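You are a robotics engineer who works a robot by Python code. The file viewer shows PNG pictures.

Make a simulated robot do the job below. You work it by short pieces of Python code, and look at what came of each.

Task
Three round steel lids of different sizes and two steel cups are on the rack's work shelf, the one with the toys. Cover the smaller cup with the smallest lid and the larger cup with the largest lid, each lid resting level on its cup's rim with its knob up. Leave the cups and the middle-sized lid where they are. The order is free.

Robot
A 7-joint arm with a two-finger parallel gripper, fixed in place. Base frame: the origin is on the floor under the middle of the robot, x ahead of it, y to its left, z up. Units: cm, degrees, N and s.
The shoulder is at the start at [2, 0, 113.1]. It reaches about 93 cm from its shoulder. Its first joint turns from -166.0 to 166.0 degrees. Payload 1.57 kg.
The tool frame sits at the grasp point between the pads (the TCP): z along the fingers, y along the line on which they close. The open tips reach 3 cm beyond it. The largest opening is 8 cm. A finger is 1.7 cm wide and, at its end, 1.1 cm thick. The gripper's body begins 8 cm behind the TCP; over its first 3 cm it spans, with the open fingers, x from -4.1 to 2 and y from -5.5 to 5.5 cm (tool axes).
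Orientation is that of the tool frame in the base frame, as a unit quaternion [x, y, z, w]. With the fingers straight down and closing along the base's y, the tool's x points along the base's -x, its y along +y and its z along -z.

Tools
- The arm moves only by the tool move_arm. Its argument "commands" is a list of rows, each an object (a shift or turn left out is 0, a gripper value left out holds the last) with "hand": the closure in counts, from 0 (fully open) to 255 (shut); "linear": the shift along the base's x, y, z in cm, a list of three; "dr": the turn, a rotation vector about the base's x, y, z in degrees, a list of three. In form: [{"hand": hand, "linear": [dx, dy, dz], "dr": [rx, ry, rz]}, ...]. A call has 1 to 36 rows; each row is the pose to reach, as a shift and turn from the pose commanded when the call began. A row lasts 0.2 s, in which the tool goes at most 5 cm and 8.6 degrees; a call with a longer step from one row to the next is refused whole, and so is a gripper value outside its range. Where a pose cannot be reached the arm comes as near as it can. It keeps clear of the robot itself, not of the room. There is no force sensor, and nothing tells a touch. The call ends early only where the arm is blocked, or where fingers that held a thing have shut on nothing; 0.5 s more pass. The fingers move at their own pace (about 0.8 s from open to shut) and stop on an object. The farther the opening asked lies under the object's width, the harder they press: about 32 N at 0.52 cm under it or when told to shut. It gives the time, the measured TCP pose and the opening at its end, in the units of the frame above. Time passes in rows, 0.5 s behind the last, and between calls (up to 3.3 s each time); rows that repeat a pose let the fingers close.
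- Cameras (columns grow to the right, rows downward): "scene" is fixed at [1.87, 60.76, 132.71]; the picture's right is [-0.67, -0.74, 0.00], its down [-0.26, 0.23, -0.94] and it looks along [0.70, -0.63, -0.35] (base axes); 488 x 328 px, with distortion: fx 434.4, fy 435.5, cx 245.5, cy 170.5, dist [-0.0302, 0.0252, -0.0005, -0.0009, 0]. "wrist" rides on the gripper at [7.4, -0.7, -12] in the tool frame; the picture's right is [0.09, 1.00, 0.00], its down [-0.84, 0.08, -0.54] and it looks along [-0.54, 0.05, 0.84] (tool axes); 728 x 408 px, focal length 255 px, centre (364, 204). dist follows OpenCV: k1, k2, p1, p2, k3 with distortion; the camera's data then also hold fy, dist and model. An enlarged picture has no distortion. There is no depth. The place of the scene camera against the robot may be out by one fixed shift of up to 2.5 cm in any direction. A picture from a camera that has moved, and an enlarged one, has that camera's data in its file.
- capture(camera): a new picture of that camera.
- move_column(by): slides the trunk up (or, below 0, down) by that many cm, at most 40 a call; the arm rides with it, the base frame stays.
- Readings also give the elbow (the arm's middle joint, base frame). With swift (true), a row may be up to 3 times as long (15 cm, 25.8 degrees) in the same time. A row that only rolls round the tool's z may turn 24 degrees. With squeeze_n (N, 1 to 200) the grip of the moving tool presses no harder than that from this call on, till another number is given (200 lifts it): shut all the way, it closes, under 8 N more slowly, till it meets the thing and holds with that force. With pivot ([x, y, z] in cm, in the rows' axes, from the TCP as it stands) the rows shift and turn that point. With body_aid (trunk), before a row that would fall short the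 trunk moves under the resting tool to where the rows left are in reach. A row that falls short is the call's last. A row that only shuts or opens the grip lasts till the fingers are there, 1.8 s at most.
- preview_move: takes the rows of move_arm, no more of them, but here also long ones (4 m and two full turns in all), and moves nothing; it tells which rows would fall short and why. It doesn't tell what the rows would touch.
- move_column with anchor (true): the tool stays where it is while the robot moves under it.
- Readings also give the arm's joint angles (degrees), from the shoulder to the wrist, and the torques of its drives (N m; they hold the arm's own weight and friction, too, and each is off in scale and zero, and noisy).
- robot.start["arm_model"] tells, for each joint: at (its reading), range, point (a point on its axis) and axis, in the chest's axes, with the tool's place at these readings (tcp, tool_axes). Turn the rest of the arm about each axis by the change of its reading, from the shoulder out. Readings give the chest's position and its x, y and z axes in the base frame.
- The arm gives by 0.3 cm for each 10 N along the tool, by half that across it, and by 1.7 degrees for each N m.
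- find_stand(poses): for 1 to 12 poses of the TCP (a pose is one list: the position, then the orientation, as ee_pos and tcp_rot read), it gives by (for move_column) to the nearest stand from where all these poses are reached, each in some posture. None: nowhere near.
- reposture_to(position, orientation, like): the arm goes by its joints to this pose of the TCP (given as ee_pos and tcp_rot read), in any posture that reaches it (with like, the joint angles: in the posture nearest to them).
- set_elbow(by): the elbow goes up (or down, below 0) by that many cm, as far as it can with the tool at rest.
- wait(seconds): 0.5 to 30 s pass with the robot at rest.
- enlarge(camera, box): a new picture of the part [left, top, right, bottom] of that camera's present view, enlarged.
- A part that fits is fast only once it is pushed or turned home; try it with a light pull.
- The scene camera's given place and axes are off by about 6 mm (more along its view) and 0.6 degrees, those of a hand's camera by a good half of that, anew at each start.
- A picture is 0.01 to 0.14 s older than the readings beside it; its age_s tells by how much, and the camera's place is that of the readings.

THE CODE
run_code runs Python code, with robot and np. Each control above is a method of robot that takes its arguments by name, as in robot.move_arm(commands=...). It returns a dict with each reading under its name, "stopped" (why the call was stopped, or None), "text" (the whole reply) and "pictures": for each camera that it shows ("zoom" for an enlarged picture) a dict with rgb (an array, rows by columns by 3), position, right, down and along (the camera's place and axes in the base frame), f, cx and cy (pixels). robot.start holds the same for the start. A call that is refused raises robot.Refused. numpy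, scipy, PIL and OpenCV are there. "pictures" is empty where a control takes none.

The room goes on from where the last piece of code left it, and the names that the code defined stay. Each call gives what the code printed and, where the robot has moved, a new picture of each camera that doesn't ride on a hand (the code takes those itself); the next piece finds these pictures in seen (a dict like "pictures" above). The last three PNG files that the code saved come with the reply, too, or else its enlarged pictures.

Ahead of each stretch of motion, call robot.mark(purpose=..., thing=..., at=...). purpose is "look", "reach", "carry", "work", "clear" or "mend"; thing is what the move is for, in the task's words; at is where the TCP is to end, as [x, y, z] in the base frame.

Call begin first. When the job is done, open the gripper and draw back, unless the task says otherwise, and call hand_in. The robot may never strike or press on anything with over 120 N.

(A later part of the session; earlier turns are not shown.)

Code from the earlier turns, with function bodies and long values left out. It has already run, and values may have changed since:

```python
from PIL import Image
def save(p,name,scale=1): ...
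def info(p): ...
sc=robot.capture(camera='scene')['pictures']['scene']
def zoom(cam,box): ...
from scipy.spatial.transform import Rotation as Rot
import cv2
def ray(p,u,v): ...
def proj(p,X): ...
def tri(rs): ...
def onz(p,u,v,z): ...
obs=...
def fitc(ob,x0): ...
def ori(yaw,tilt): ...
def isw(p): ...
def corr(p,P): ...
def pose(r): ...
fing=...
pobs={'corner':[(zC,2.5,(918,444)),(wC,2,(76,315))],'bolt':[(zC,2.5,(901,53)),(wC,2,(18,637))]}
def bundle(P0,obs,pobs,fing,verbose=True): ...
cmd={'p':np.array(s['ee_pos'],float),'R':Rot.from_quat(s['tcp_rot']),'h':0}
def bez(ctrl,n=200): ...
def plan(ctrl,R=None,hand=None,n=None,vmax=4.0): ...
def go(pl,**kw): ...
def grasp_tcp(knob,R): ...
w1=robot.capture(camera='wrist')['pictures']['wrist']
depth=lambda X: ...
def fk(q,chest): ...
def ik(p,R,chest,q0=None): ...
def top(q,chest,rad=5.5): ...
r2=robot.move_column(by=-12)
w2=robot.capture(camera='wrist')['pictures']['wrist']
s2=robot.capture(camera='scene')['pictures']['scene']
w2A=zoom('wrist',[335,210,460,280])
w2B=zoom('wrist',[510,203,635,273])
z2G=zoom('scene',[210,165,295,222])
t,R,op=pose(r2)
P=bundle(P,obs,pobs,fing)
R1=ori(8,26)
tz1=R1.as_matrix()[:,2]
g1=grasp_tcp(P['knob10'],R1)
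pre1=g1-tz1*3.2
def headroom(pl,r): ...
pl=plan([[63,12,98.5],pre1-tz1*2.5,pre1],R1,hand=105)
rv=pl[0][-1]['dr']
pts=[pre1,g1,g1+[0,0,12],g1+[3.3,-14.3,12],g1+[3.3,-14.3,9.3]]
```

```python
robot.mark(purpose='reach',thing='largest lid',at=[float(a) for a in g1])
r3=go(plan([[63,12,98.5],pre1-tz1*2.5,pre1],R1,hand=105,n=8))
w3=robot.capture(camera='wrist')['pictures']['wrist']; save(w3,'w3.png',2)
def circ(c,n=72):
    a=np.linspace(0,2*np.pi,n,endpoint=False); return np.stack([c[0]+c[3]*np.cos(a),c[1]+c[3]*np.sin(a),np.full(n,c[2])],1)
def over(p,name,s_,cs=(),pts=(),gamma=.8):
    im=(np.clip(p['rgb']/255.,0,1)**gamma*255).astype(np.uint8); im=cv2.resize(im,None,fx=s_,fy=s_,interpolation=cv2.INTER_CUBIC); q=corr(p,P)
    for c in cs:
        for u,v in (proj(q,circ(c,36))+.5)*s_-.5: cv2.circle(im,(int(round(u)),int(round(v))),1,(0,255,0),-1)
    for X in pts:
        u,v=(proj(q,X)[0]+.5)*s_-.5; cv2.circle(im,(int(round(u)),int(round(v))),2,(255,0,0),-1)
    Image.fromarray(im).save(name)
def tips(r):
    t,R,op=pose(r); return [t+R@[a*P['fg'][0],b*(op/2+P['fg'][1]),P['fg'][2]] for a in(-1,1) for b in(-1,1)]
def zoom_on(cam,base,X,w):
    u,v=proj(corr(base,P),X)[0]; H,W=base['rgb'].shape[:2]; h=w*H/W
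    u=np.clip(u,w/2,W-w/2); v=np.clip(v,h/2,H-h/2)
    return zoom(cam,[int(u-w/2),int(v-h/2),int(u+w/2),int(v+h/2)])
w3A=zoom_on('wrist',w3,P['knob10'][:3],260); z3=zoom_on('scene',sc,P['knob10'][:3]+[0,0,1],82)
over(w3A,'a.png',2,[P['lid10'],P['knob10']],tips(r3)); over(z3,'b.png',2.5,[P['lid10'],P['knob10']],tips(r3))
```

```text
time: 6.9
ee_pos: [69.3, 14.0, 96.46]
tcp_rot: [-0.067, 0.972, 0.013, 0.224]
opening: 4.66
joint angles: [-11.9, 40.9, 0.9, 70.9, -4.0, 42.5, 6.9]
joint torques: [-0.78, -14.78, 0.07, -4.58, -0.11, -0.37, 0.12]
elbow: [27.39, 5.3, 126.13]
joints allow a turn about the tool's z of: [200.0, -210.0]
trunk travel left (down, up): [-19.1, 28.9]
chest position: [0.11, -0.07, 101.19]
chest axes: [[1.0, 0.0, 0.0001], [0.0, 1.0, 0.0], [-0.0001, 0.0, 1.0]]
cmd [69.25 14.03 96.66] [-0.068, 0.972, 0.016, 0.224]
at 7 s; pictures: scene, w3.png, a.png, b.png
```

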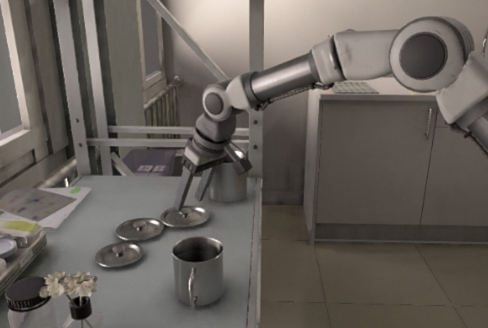

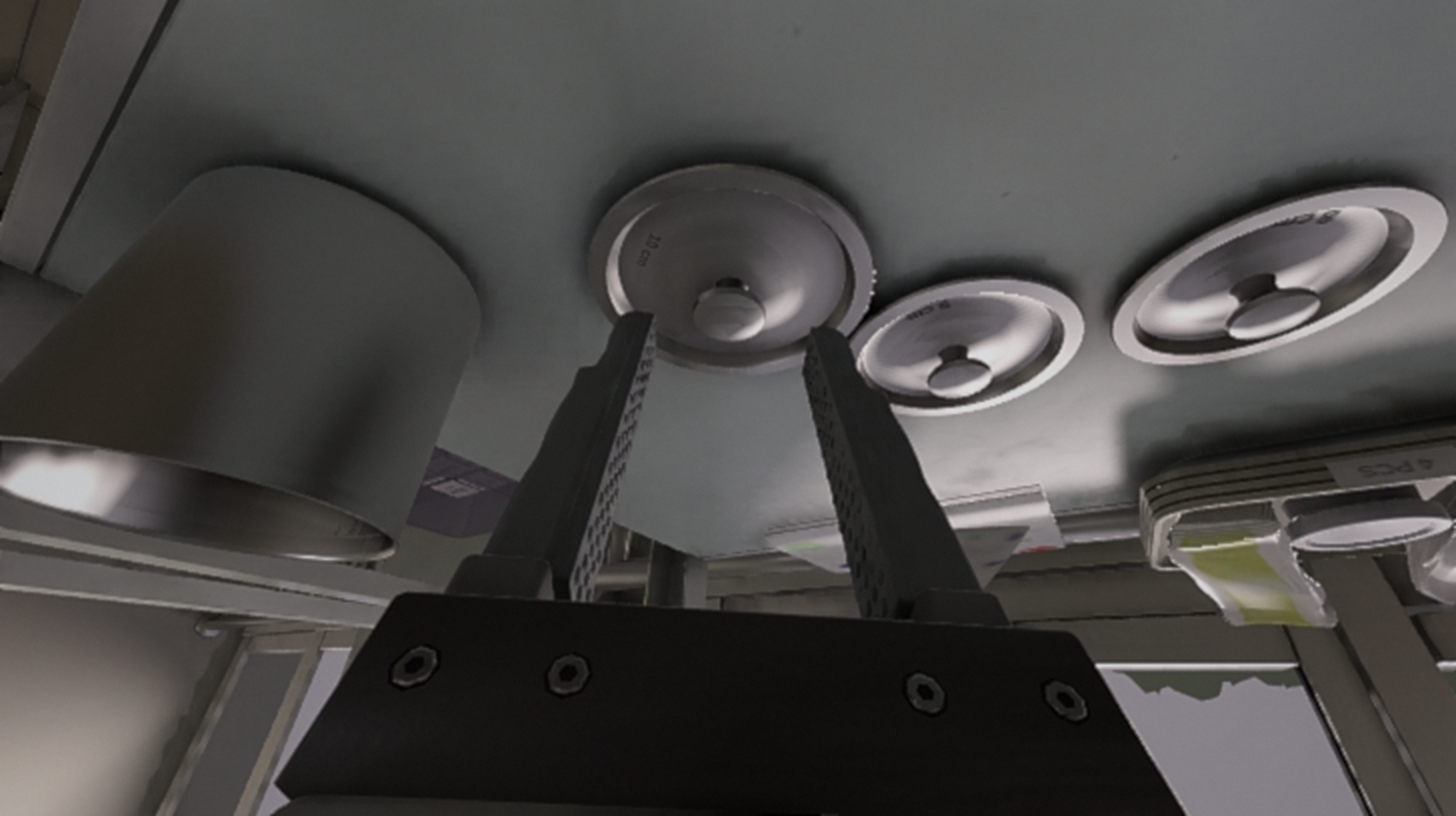

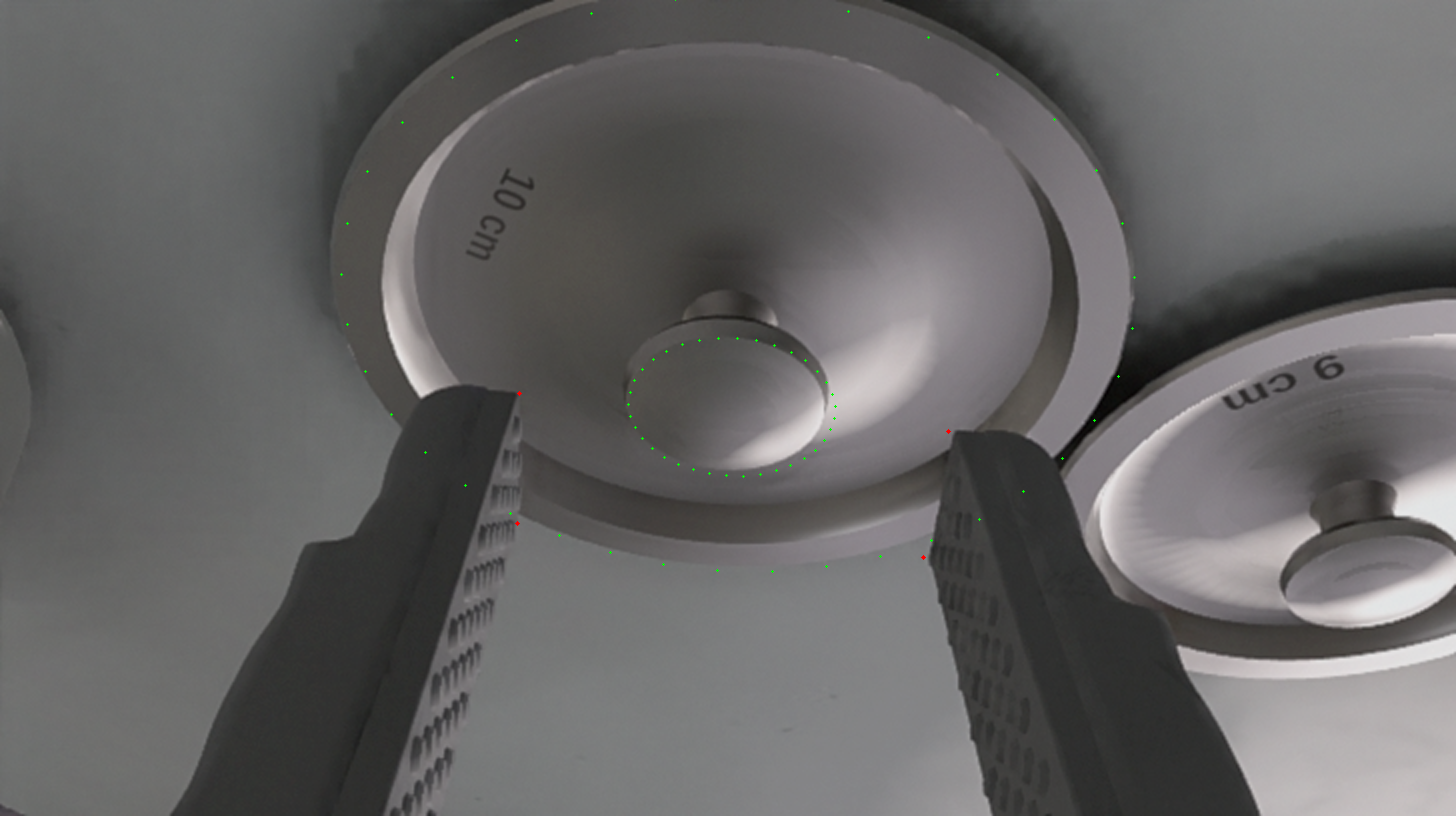

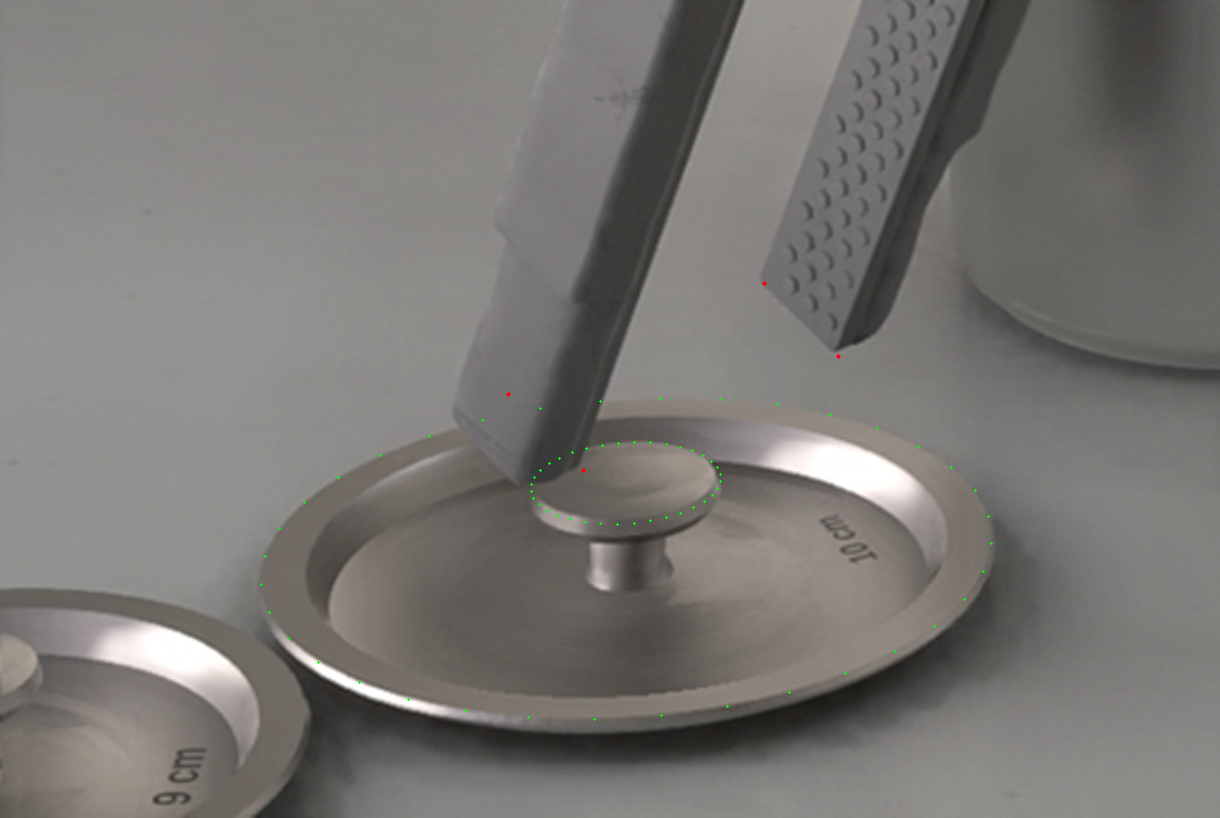

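```python
obs['knob10'].append((w3A,2,[(626,400),(640,367),(680,344),(730,337),(790,352),(826,402),(810,442),(770,464),(725,470),(675,458),(640,433)]))
obs['lid10'].append((w3A,2,[(332,260),(350,350),(390,418),(560,531),(650,557),(740,566),(830,561),(900,545),(1100,405),(1131,300),(1118,210)]))
obs['cupL'].append((w3,2,[(2,437),(100,446),(200,467),(300,496),(370,523),(396,546),(380,559),(320,561),(200,546),(100,521),(30,501)]))
obs['lid8'].append((w3,2,[(1113,332),(1135,358),(1185,365),(1270,349),(1360,310),(1425,260),(1448,218),(1430,193),(1390,187),(1300,203),(1200,247),(1135,295)]))
fing.append((z3,2.5,pose(r3),[((-1,-1),(759,278)),((1,-1),(837,352)),((1,1),(582,466))]))
fing.append((w3A,2,pose(r3),[((-1,-1),(521,519)),((1,-1),(518,393)),((-1,1),(929,557)),((1,1),(954,432))]))
P=bundle(P,obs,pobs,fing)
g1=grasp_tcp(P['knob10'],R1)+[.05,0,0]
err=np.array(r3['ee_pos'])-cmd['p']; print('g1',g1,'err',err)
robot.mark(purpose='reach',thing='largest lid',at=[float(a) for a in g1])
rows,p,R,h=plan([g1-err*.8],R1,hand=125,n=4)
rows.append({**rows[-1],'hand':255})
r4=go((rows,p,R,255))
w4=robot.capture(camera='wrist')['pictures']['wrist']
w4A=zoom_on('wrist',w4,P['lid10'][:3]-[.7,0,0],280); z4=zoom_on('scene',sc,P['knob10'][:3]+[0,0,1],82)
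over(w4A,'a.png',2,[P['lid10'],P['knob10']],tips(r4)); over(z4,'b.png',2.5,[P['lid10'],P['knob10']],tips(r4))
```

```text
cost 128.1 298
sp [-0.11 -0.37 -1.37] +- [0.14 0.19 0.19]
sr [0.01 0.1  0.01] +- [0.12 0.13 0.07]
wp [-0.02  0.13  0.45] +- [0.02 0.05 0.07]
wr [-0.18 -0.1  -0.18] +- [0.06 0.04 0.08]
fg [0.81 0.07 2.97] +- [0.01 0.02 0.08]
cupS [48.77 27.57 97.84  3.83] +- [0.05 0.06 0.1  0.02]
cupL [74.96  0.13 99.8   4.81] +- [0.07 0.04 0.08 0.02]
lid10 [71.73 14.3  90.67  5.13] +- [0.07 0.03 0.09 0.02]
lid8 [66.76 31.87 90.68  4.14] +- [0.06 0.05 0.09 0.02]
knob10 [71.72 14.31 91.74  1.32] +- [0.07 0.03 0.09 0.02]
knob8 [66.75 31.86 91.79  1.14] +- [0.07 0.05 0.09 0.02]
corner [ 78.51 -12.8   90.09] +- [0.17 0.11 0.16]
bolt [ 78.77 -12.58  98.43] +- [0.2  0.12 0.16]
g1 [70.74 14.16 93.7 ] err [ 0.05 -0.03 -0.2 ]
time: 8.6
ee_pos: [70.62, 14.12, 93.84]
tcp_rot: [-0.067, 0.972, 0.013, 0.224]
opening: 2.52
joint angles: [-11.9, 44.6, 0.8, 68.8, -4.1, 40.9, 6.9]
joint torques: [-0.86, -15.56, 0.12, -4.13, -0.05, -0.31, 0.09]
elbow: [28.95, 5.7, 124.25]
joints allow a turn about the tool's z of: [200.0, -210.0]
trunk travel left (down, up): [-19.1, 28.9]
chest position: [0.11, -0.07, 101.19]
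chest axes: [[1.0, 0.0, 0.0], [0.0, 1.0, 0.0], [0.0, 0.0, 1.0]]
cmd [70.7  14.19 93.85] [-0.068, 0.972, 0.016, 0.224]
at 9 s; pictures: scene, a.png, b.png
```

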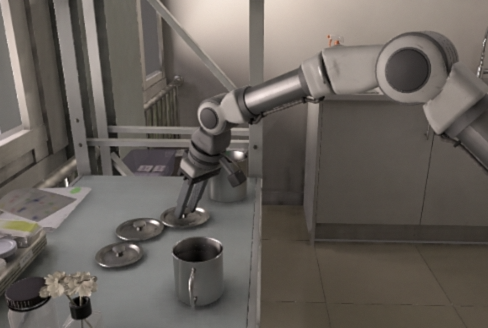

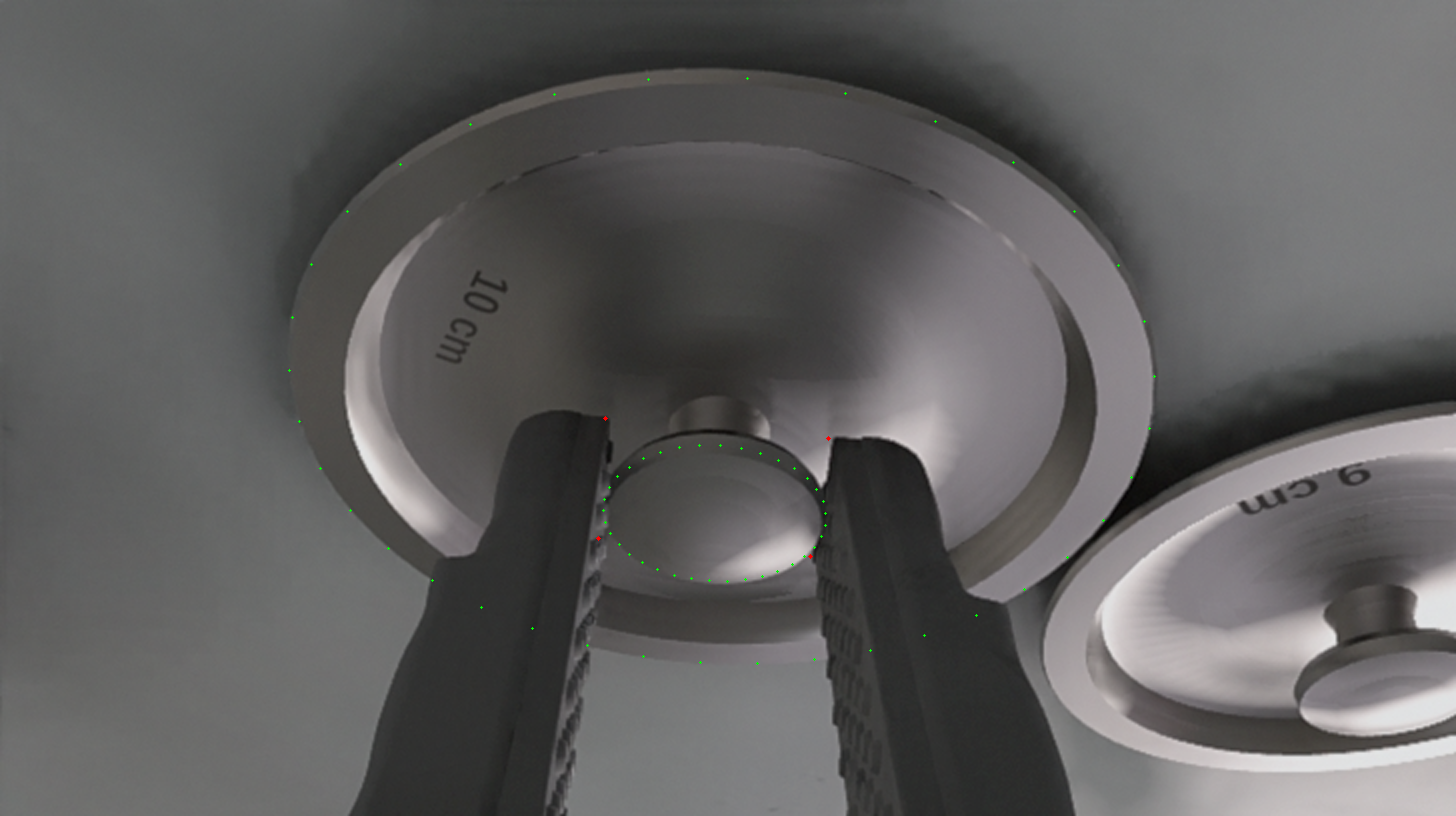

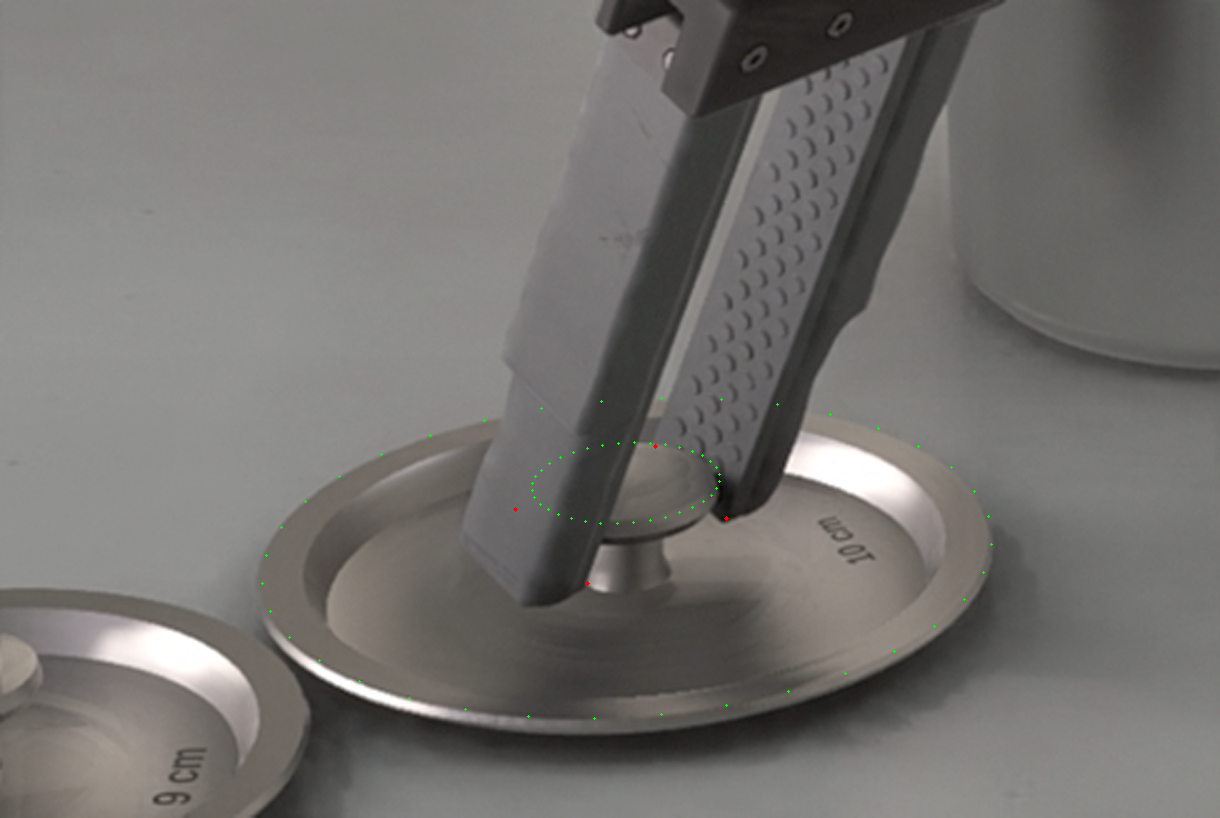

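```python
off1=P['lid10'][:3]+[0,.02,0]-np.array(r4['ee_pos'])
seat1=P['cupL'][:3]+[0,0,.15]-off1; hov1=seat1+[0,0,1.6]
c0=cmd['p'].copy()
ctrl=[c0+[0,0,8],c0+[0,0,14],np.r_[(c0[:2]+hov1[:2])/2,hov1[2]+1.2],hov1+[0,0,1.4],hov1]
pl=plan(ctrl,n=14)
L=bez([c0,*ctrl])+off1; dh=np.hypot(*(L[:,:2]-P['cupL'][:2]).T)
clr=(L[dh<11,2]-.7-P['cupL'][2]).min(); hr=headroom(pl,r4); pv=robot.preview_move(commands=pl[0])['text']
print(seat1,clr,hr,pv)
if clr>.9 and hr.max()<131.8 and 'every row' in pv:
    robot.mark(purpose='carry',thing='largest lid',at=[float(a) for a in seat1])
    r5=go(pl)
    w5=robot.capture(camera='wrist')['pictures']['wrist']
    t,R,_=pose(r5); lidc=t+R@pose(r4)[1].T@off1; print('lid centre',lidc)
    w5A=zoom_on('wrist',w5,lidc-[1.5,0,0],320); z5=zoom_on('scene',sc,P['cupL'][:3]+[0,0,1],82)
    over(w5A,'a.png',2,[np.r_[lidc,5.13],P['cupL']],tips(r5)); over(z5,'b.png',2.5,[np.r_[lidc,5.13],P['cupL']],tips(r5))
```

```text
[ 73.85  -0.07 103.12] 1.0499999999999972 [122.86 123.54 124.6  125.95 127.49 129.03 130.18 130.68 130.72 130.53
 130.22 129.86 129.42 129.11] every row is in reach
time: 11.8
ee_pos: [73.86, -0.08, 104.61]
tcp_rot: [-0.067, 0.972, 0.013, 0.223]
opening: 2.52
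joint angles: [3.0, 45.4, 4.0, 49.0, 0.9, 60.1, -9.1]
joint torques: [-0.74, -16.94, 0.23, -4.6, -0.04, -0.43, 0.11]
elbow: [30.24, -1.39, 123.96]
joints allow a turn about the tool's z of: [200.0, -180.0]
trunk travel left (down, up): [-19.1, 28.9]
chest position: [0.11, -0.07, 101.19]
chest axes: [[1.0, 0.0, -0.0001], [0.0, 1.0, 0.0], [0.0001, 0.0, 1.0]]
cmd [ 73.85  -0.07 104.72] [-0.068, 0.972, 0.016, 0.224]
lid centre [ 74.96   0.12 101.44]
at 12 s; pictures: scene, a.png, b.png
```

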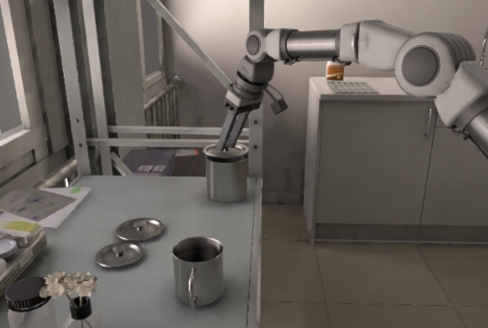

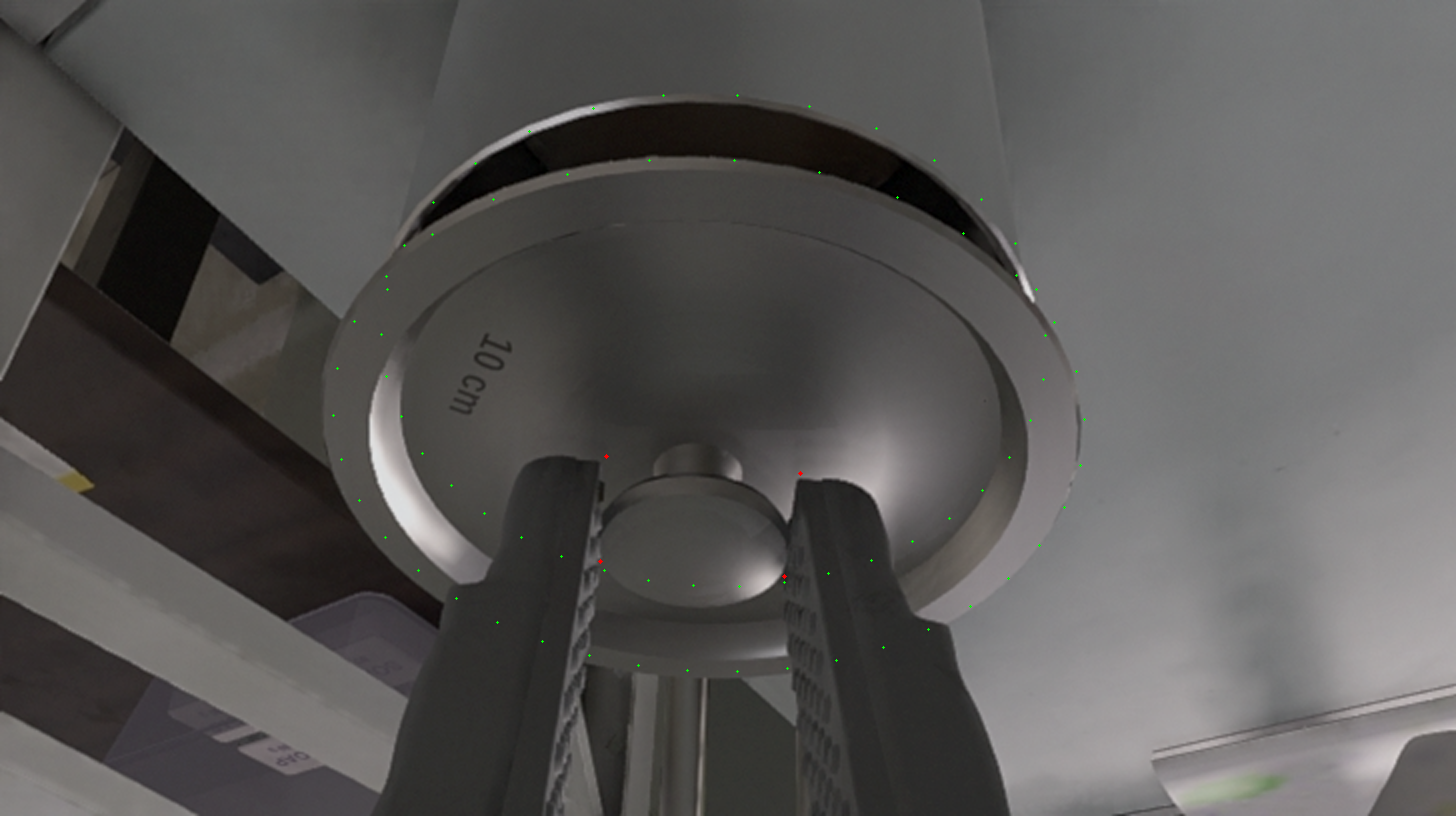

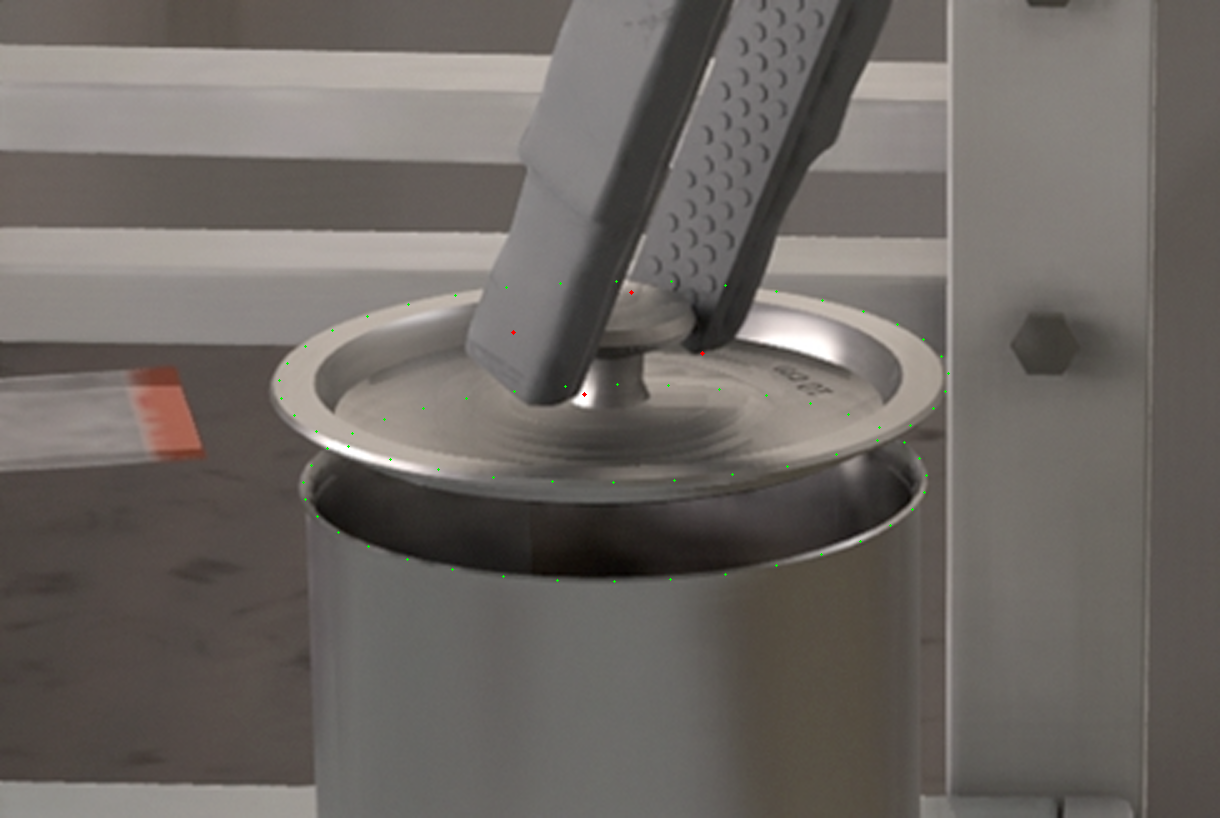

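```python
r6=go(plan([cmd['p']+[-.07,0,-1.55]],n=3))
w6=robot.capture(camera='wrist')['pictures']['wrist']
t,R,_=pose(r6); lidc=t+R@pose(r4)[1].T@off1; print('lid centre',lidc)
w6A=zoom_on('wrist',w6,lidc-[1.5,0,0],320); z6=zoom_on('scene',sc,P['cupL'][:3]+[0,0,1],82)
over(w6A,'a.png',2,[np.r_[lidc,5.13],P['cupL']],tips(r6)); over(z6,'b.png',2.5,[np.r_[P['cupL'][:3]+[0,0,.15],5.13]],tips(r6))
```

```text
time: 12.6
ee_pos: [73.67, -0.02, 103.58]
tcp_rot: [-0.068, 0.972, 0.014, 0.225]
opening: 2.52
joint angles: [3.1, 45.0, 4.1, 51.6, 0.9, 57.6, -9.1]
joint torques: [-0.29, -12.45, 0.39, -2.45, -0.04, 0.06, 0.04]
elbow: [29.85, -1.21, 124.29]
joints allow a turn about the tool's z of: [200.0, -180.0]
trunk travel left (down, up): [-19.1, 28.9]
chest position: [0.07, -0.07, 101.2]
chest axes: [[1.0, 0.0, 0.0006], [0.0, 1.0, 0.0], [-0.0006, 0.0, 1.0]]
cmd [ 73.78  -0.07 103.17] [-0.068, 0.972, 0.016, 0.224]
lid centre [ 74.78   0.19 100.42]
at 13 s; pictures: scene, a.png, b.png
```

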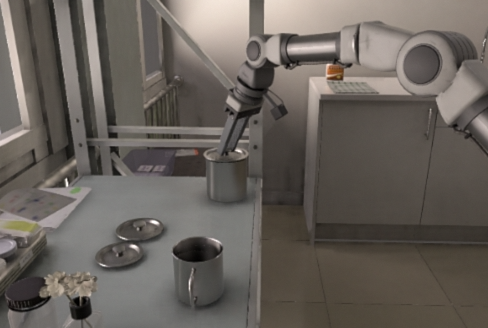

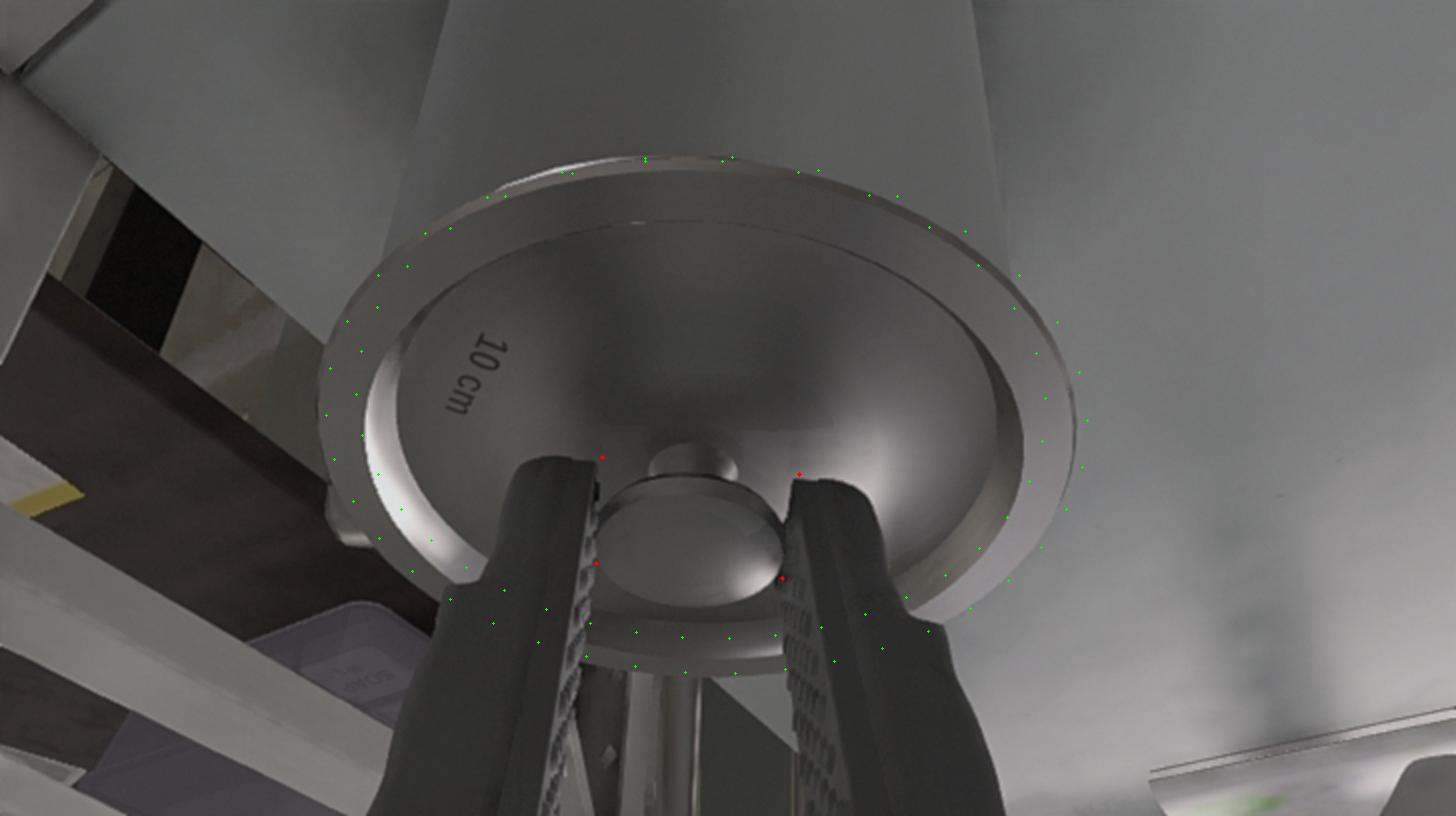

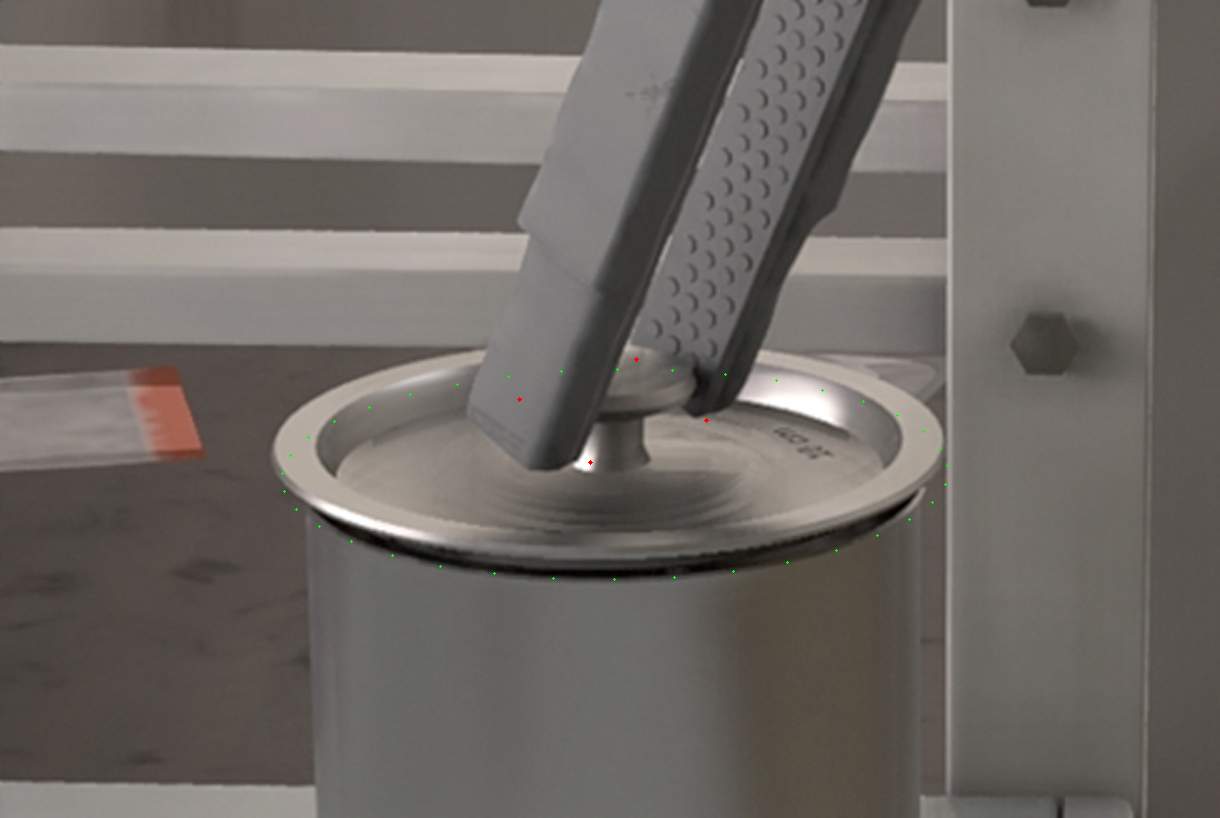

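```python
rr=robot.capture(camera='wrist'); print(rr['text'])
z6b=zoom_on('scene',sc,P['cupL'][:3]+[0,0,.3],56); over(z6b,'a.png',3,[P['cupL']],gamma=.7)
w6B=zoom_on('wrist',w6,lidc-[4.6,.6,0],150); over(w6B,'b.png',2,[P['cupL']],gamma=.7)
im=Image.fromarray(z5['rgb']).crop((90,90,400,260)).resize((1550,850),Image.BICUBIC); im.save('c.png')
```

```text
taken
at 13 s; pictures: a.png, b.png, c.png
```

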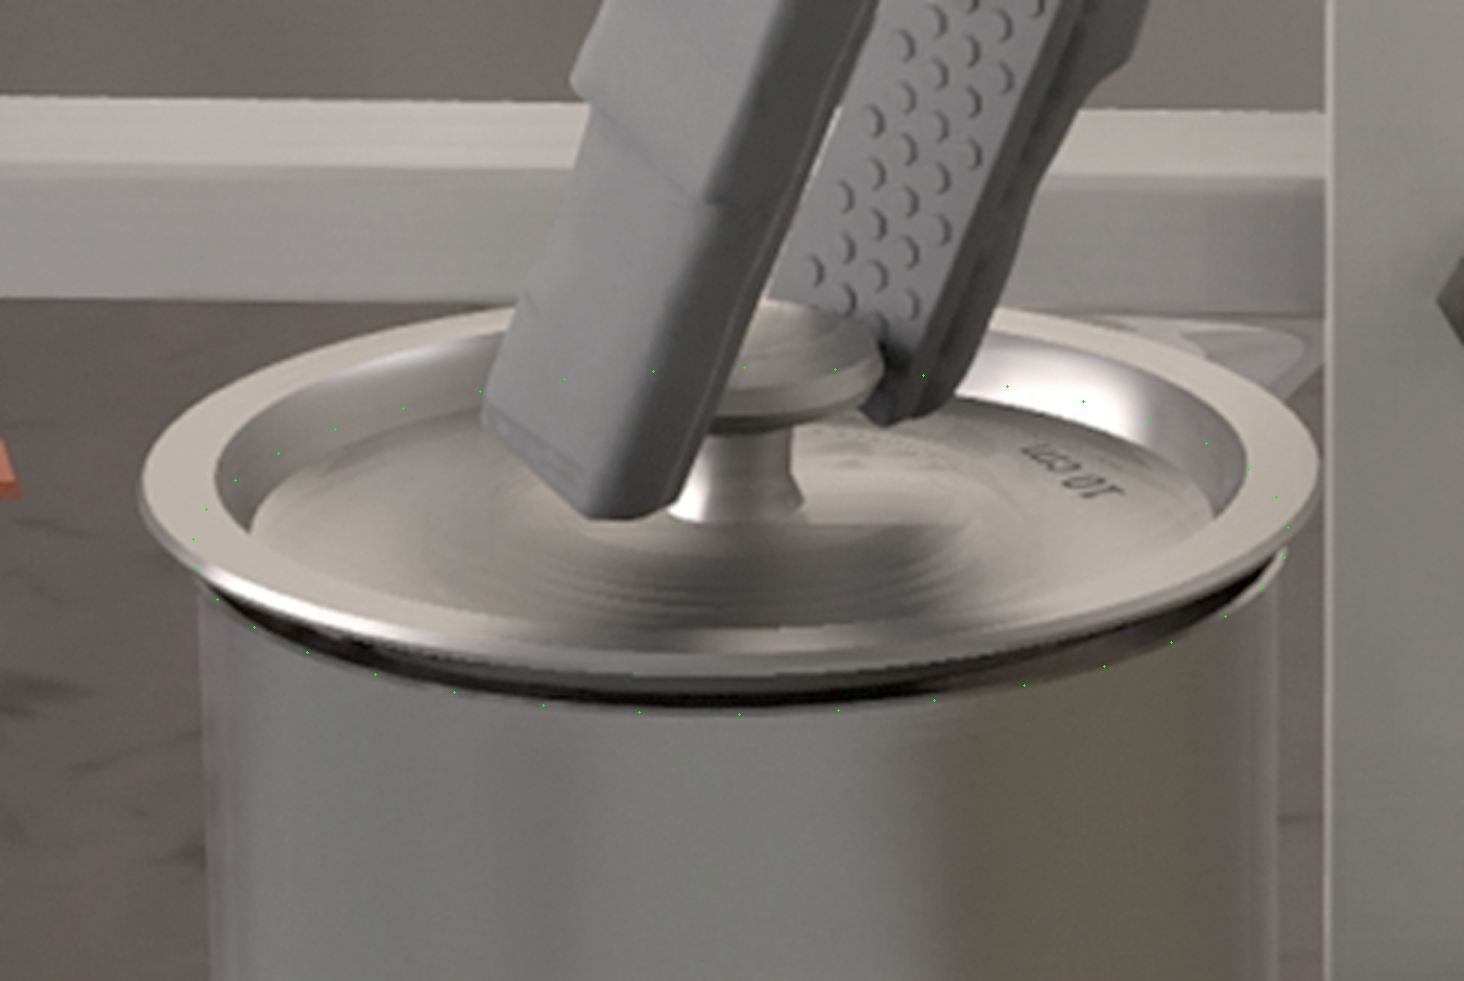

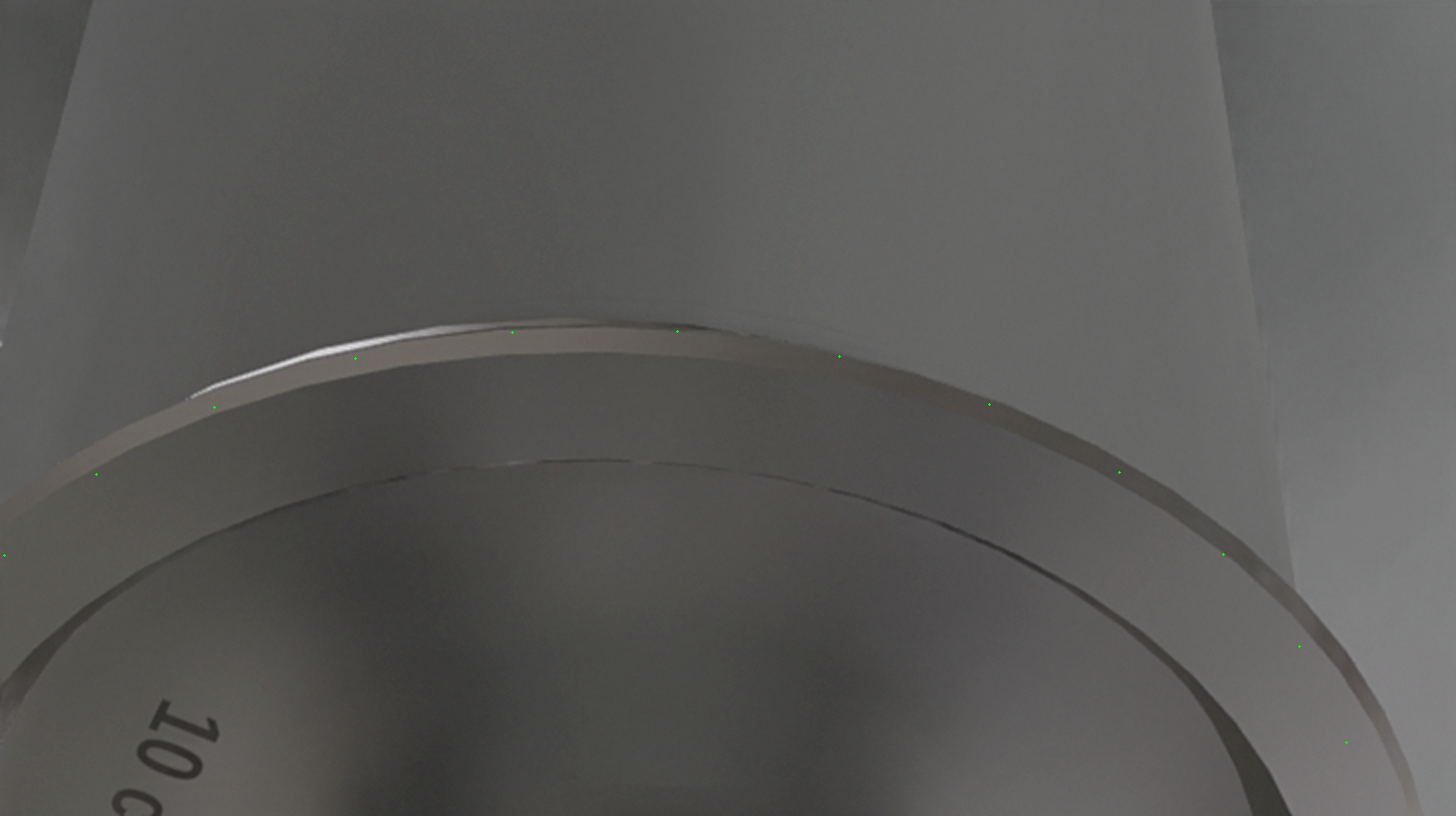

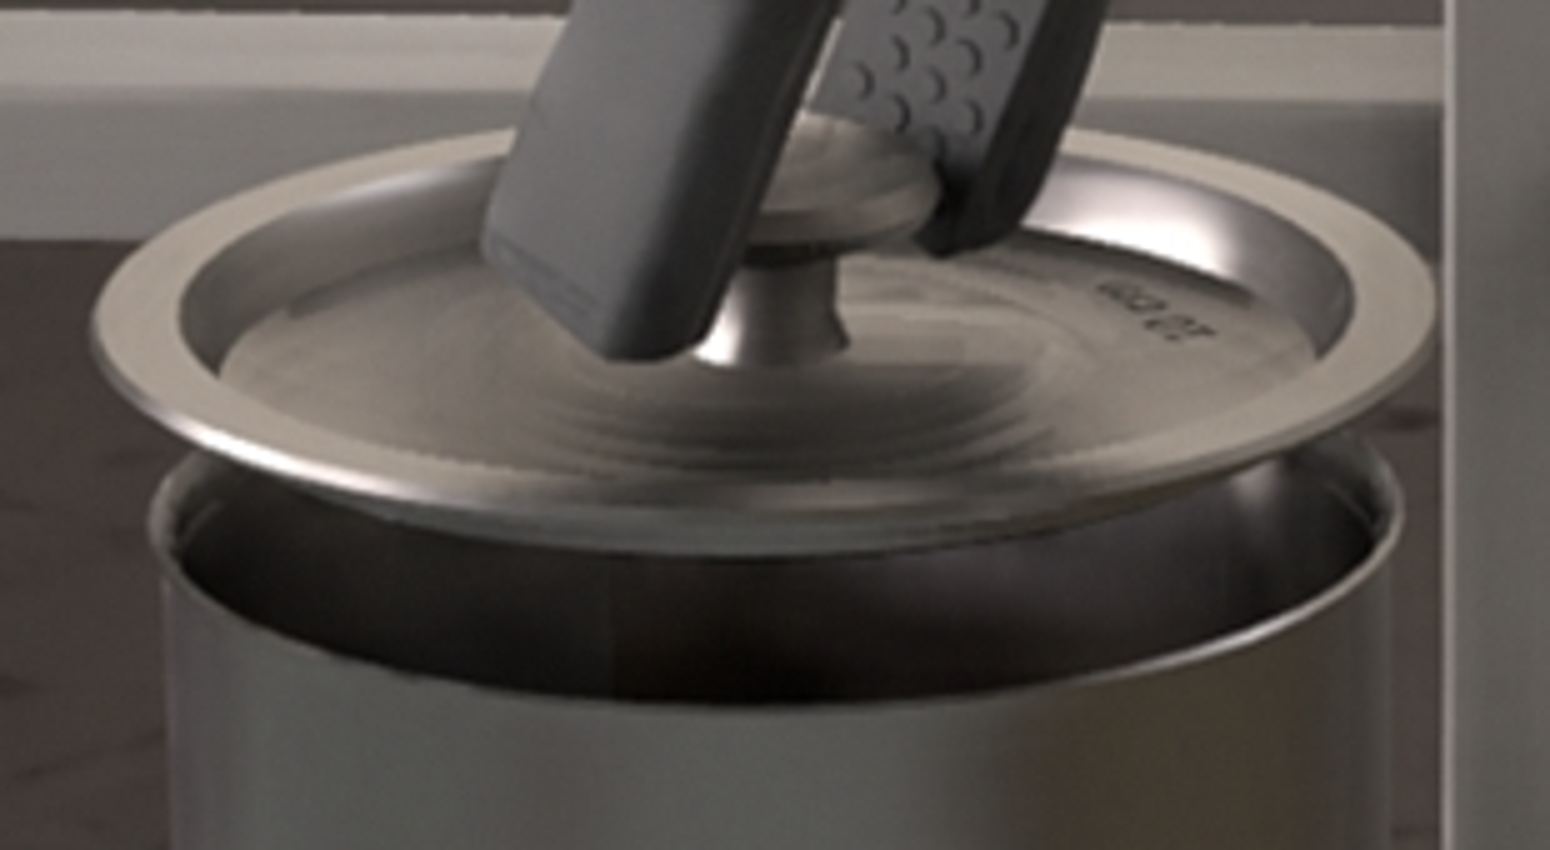

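```python
robot.mark(purpose='clear',thing='largest lid',at=[float(a) for a in cmd['p']+[0,0,.45]])
rows=[{'linear':[0,0,.35],'hand':180},{'linear':[0,0,.45],'hand':150},{'linear':[0,0,.45],'hand':120}]
r7=go((rows,cmd['p']+[0,0,.45],cmd['R'],120))
w7=robot.capture(camera='wrist')['pictures']['wrist']
z7=zoom_on('scene',sc,P['cupL'][:3]+[0,0,.3],56); over(z7,'a.png',3,[P['cupL']],gamma=.7)
w7A=zoom_on('wrist',w7,lidc-[1.5,0,0],320); over(w7A,'b.png',2,[np.r_[P['cupL'][:3]+[0,0,.25],5.13]])
```

```text
time: 13.4
ee_pos: [73.87, -0.07, 103.54]
tcp_rot: [-0.068, 0.972, 0.014, 0.225]
opening: 4.22
joint angles: [3.1, 44.9, 4.1, 51.9, 1.0, 57.4, -9.1]
joint torques: [-0.8, -15.94, 0.31, -4.64, -0.02, -0.37, 0.09]
elbow: [29.78, -1.05, 124.26]
joints allow a turn about the tool's z of: [200.0, -180.0]
trunk travel left (down, up): [-19.1, 28.9]
chest position: [0.11, -0.07, 101.18]
chest axes: [[1.0, 0.0, 0.0], [0.0, 1.0, 0.0], [0.0, 0.0, 1.0]]
cmd [ 73.78  -0.07 103.62] [-0.068, 0.972, 0.016, 0.224]
at 13 s; pictures: scene, a.png, b.png
```

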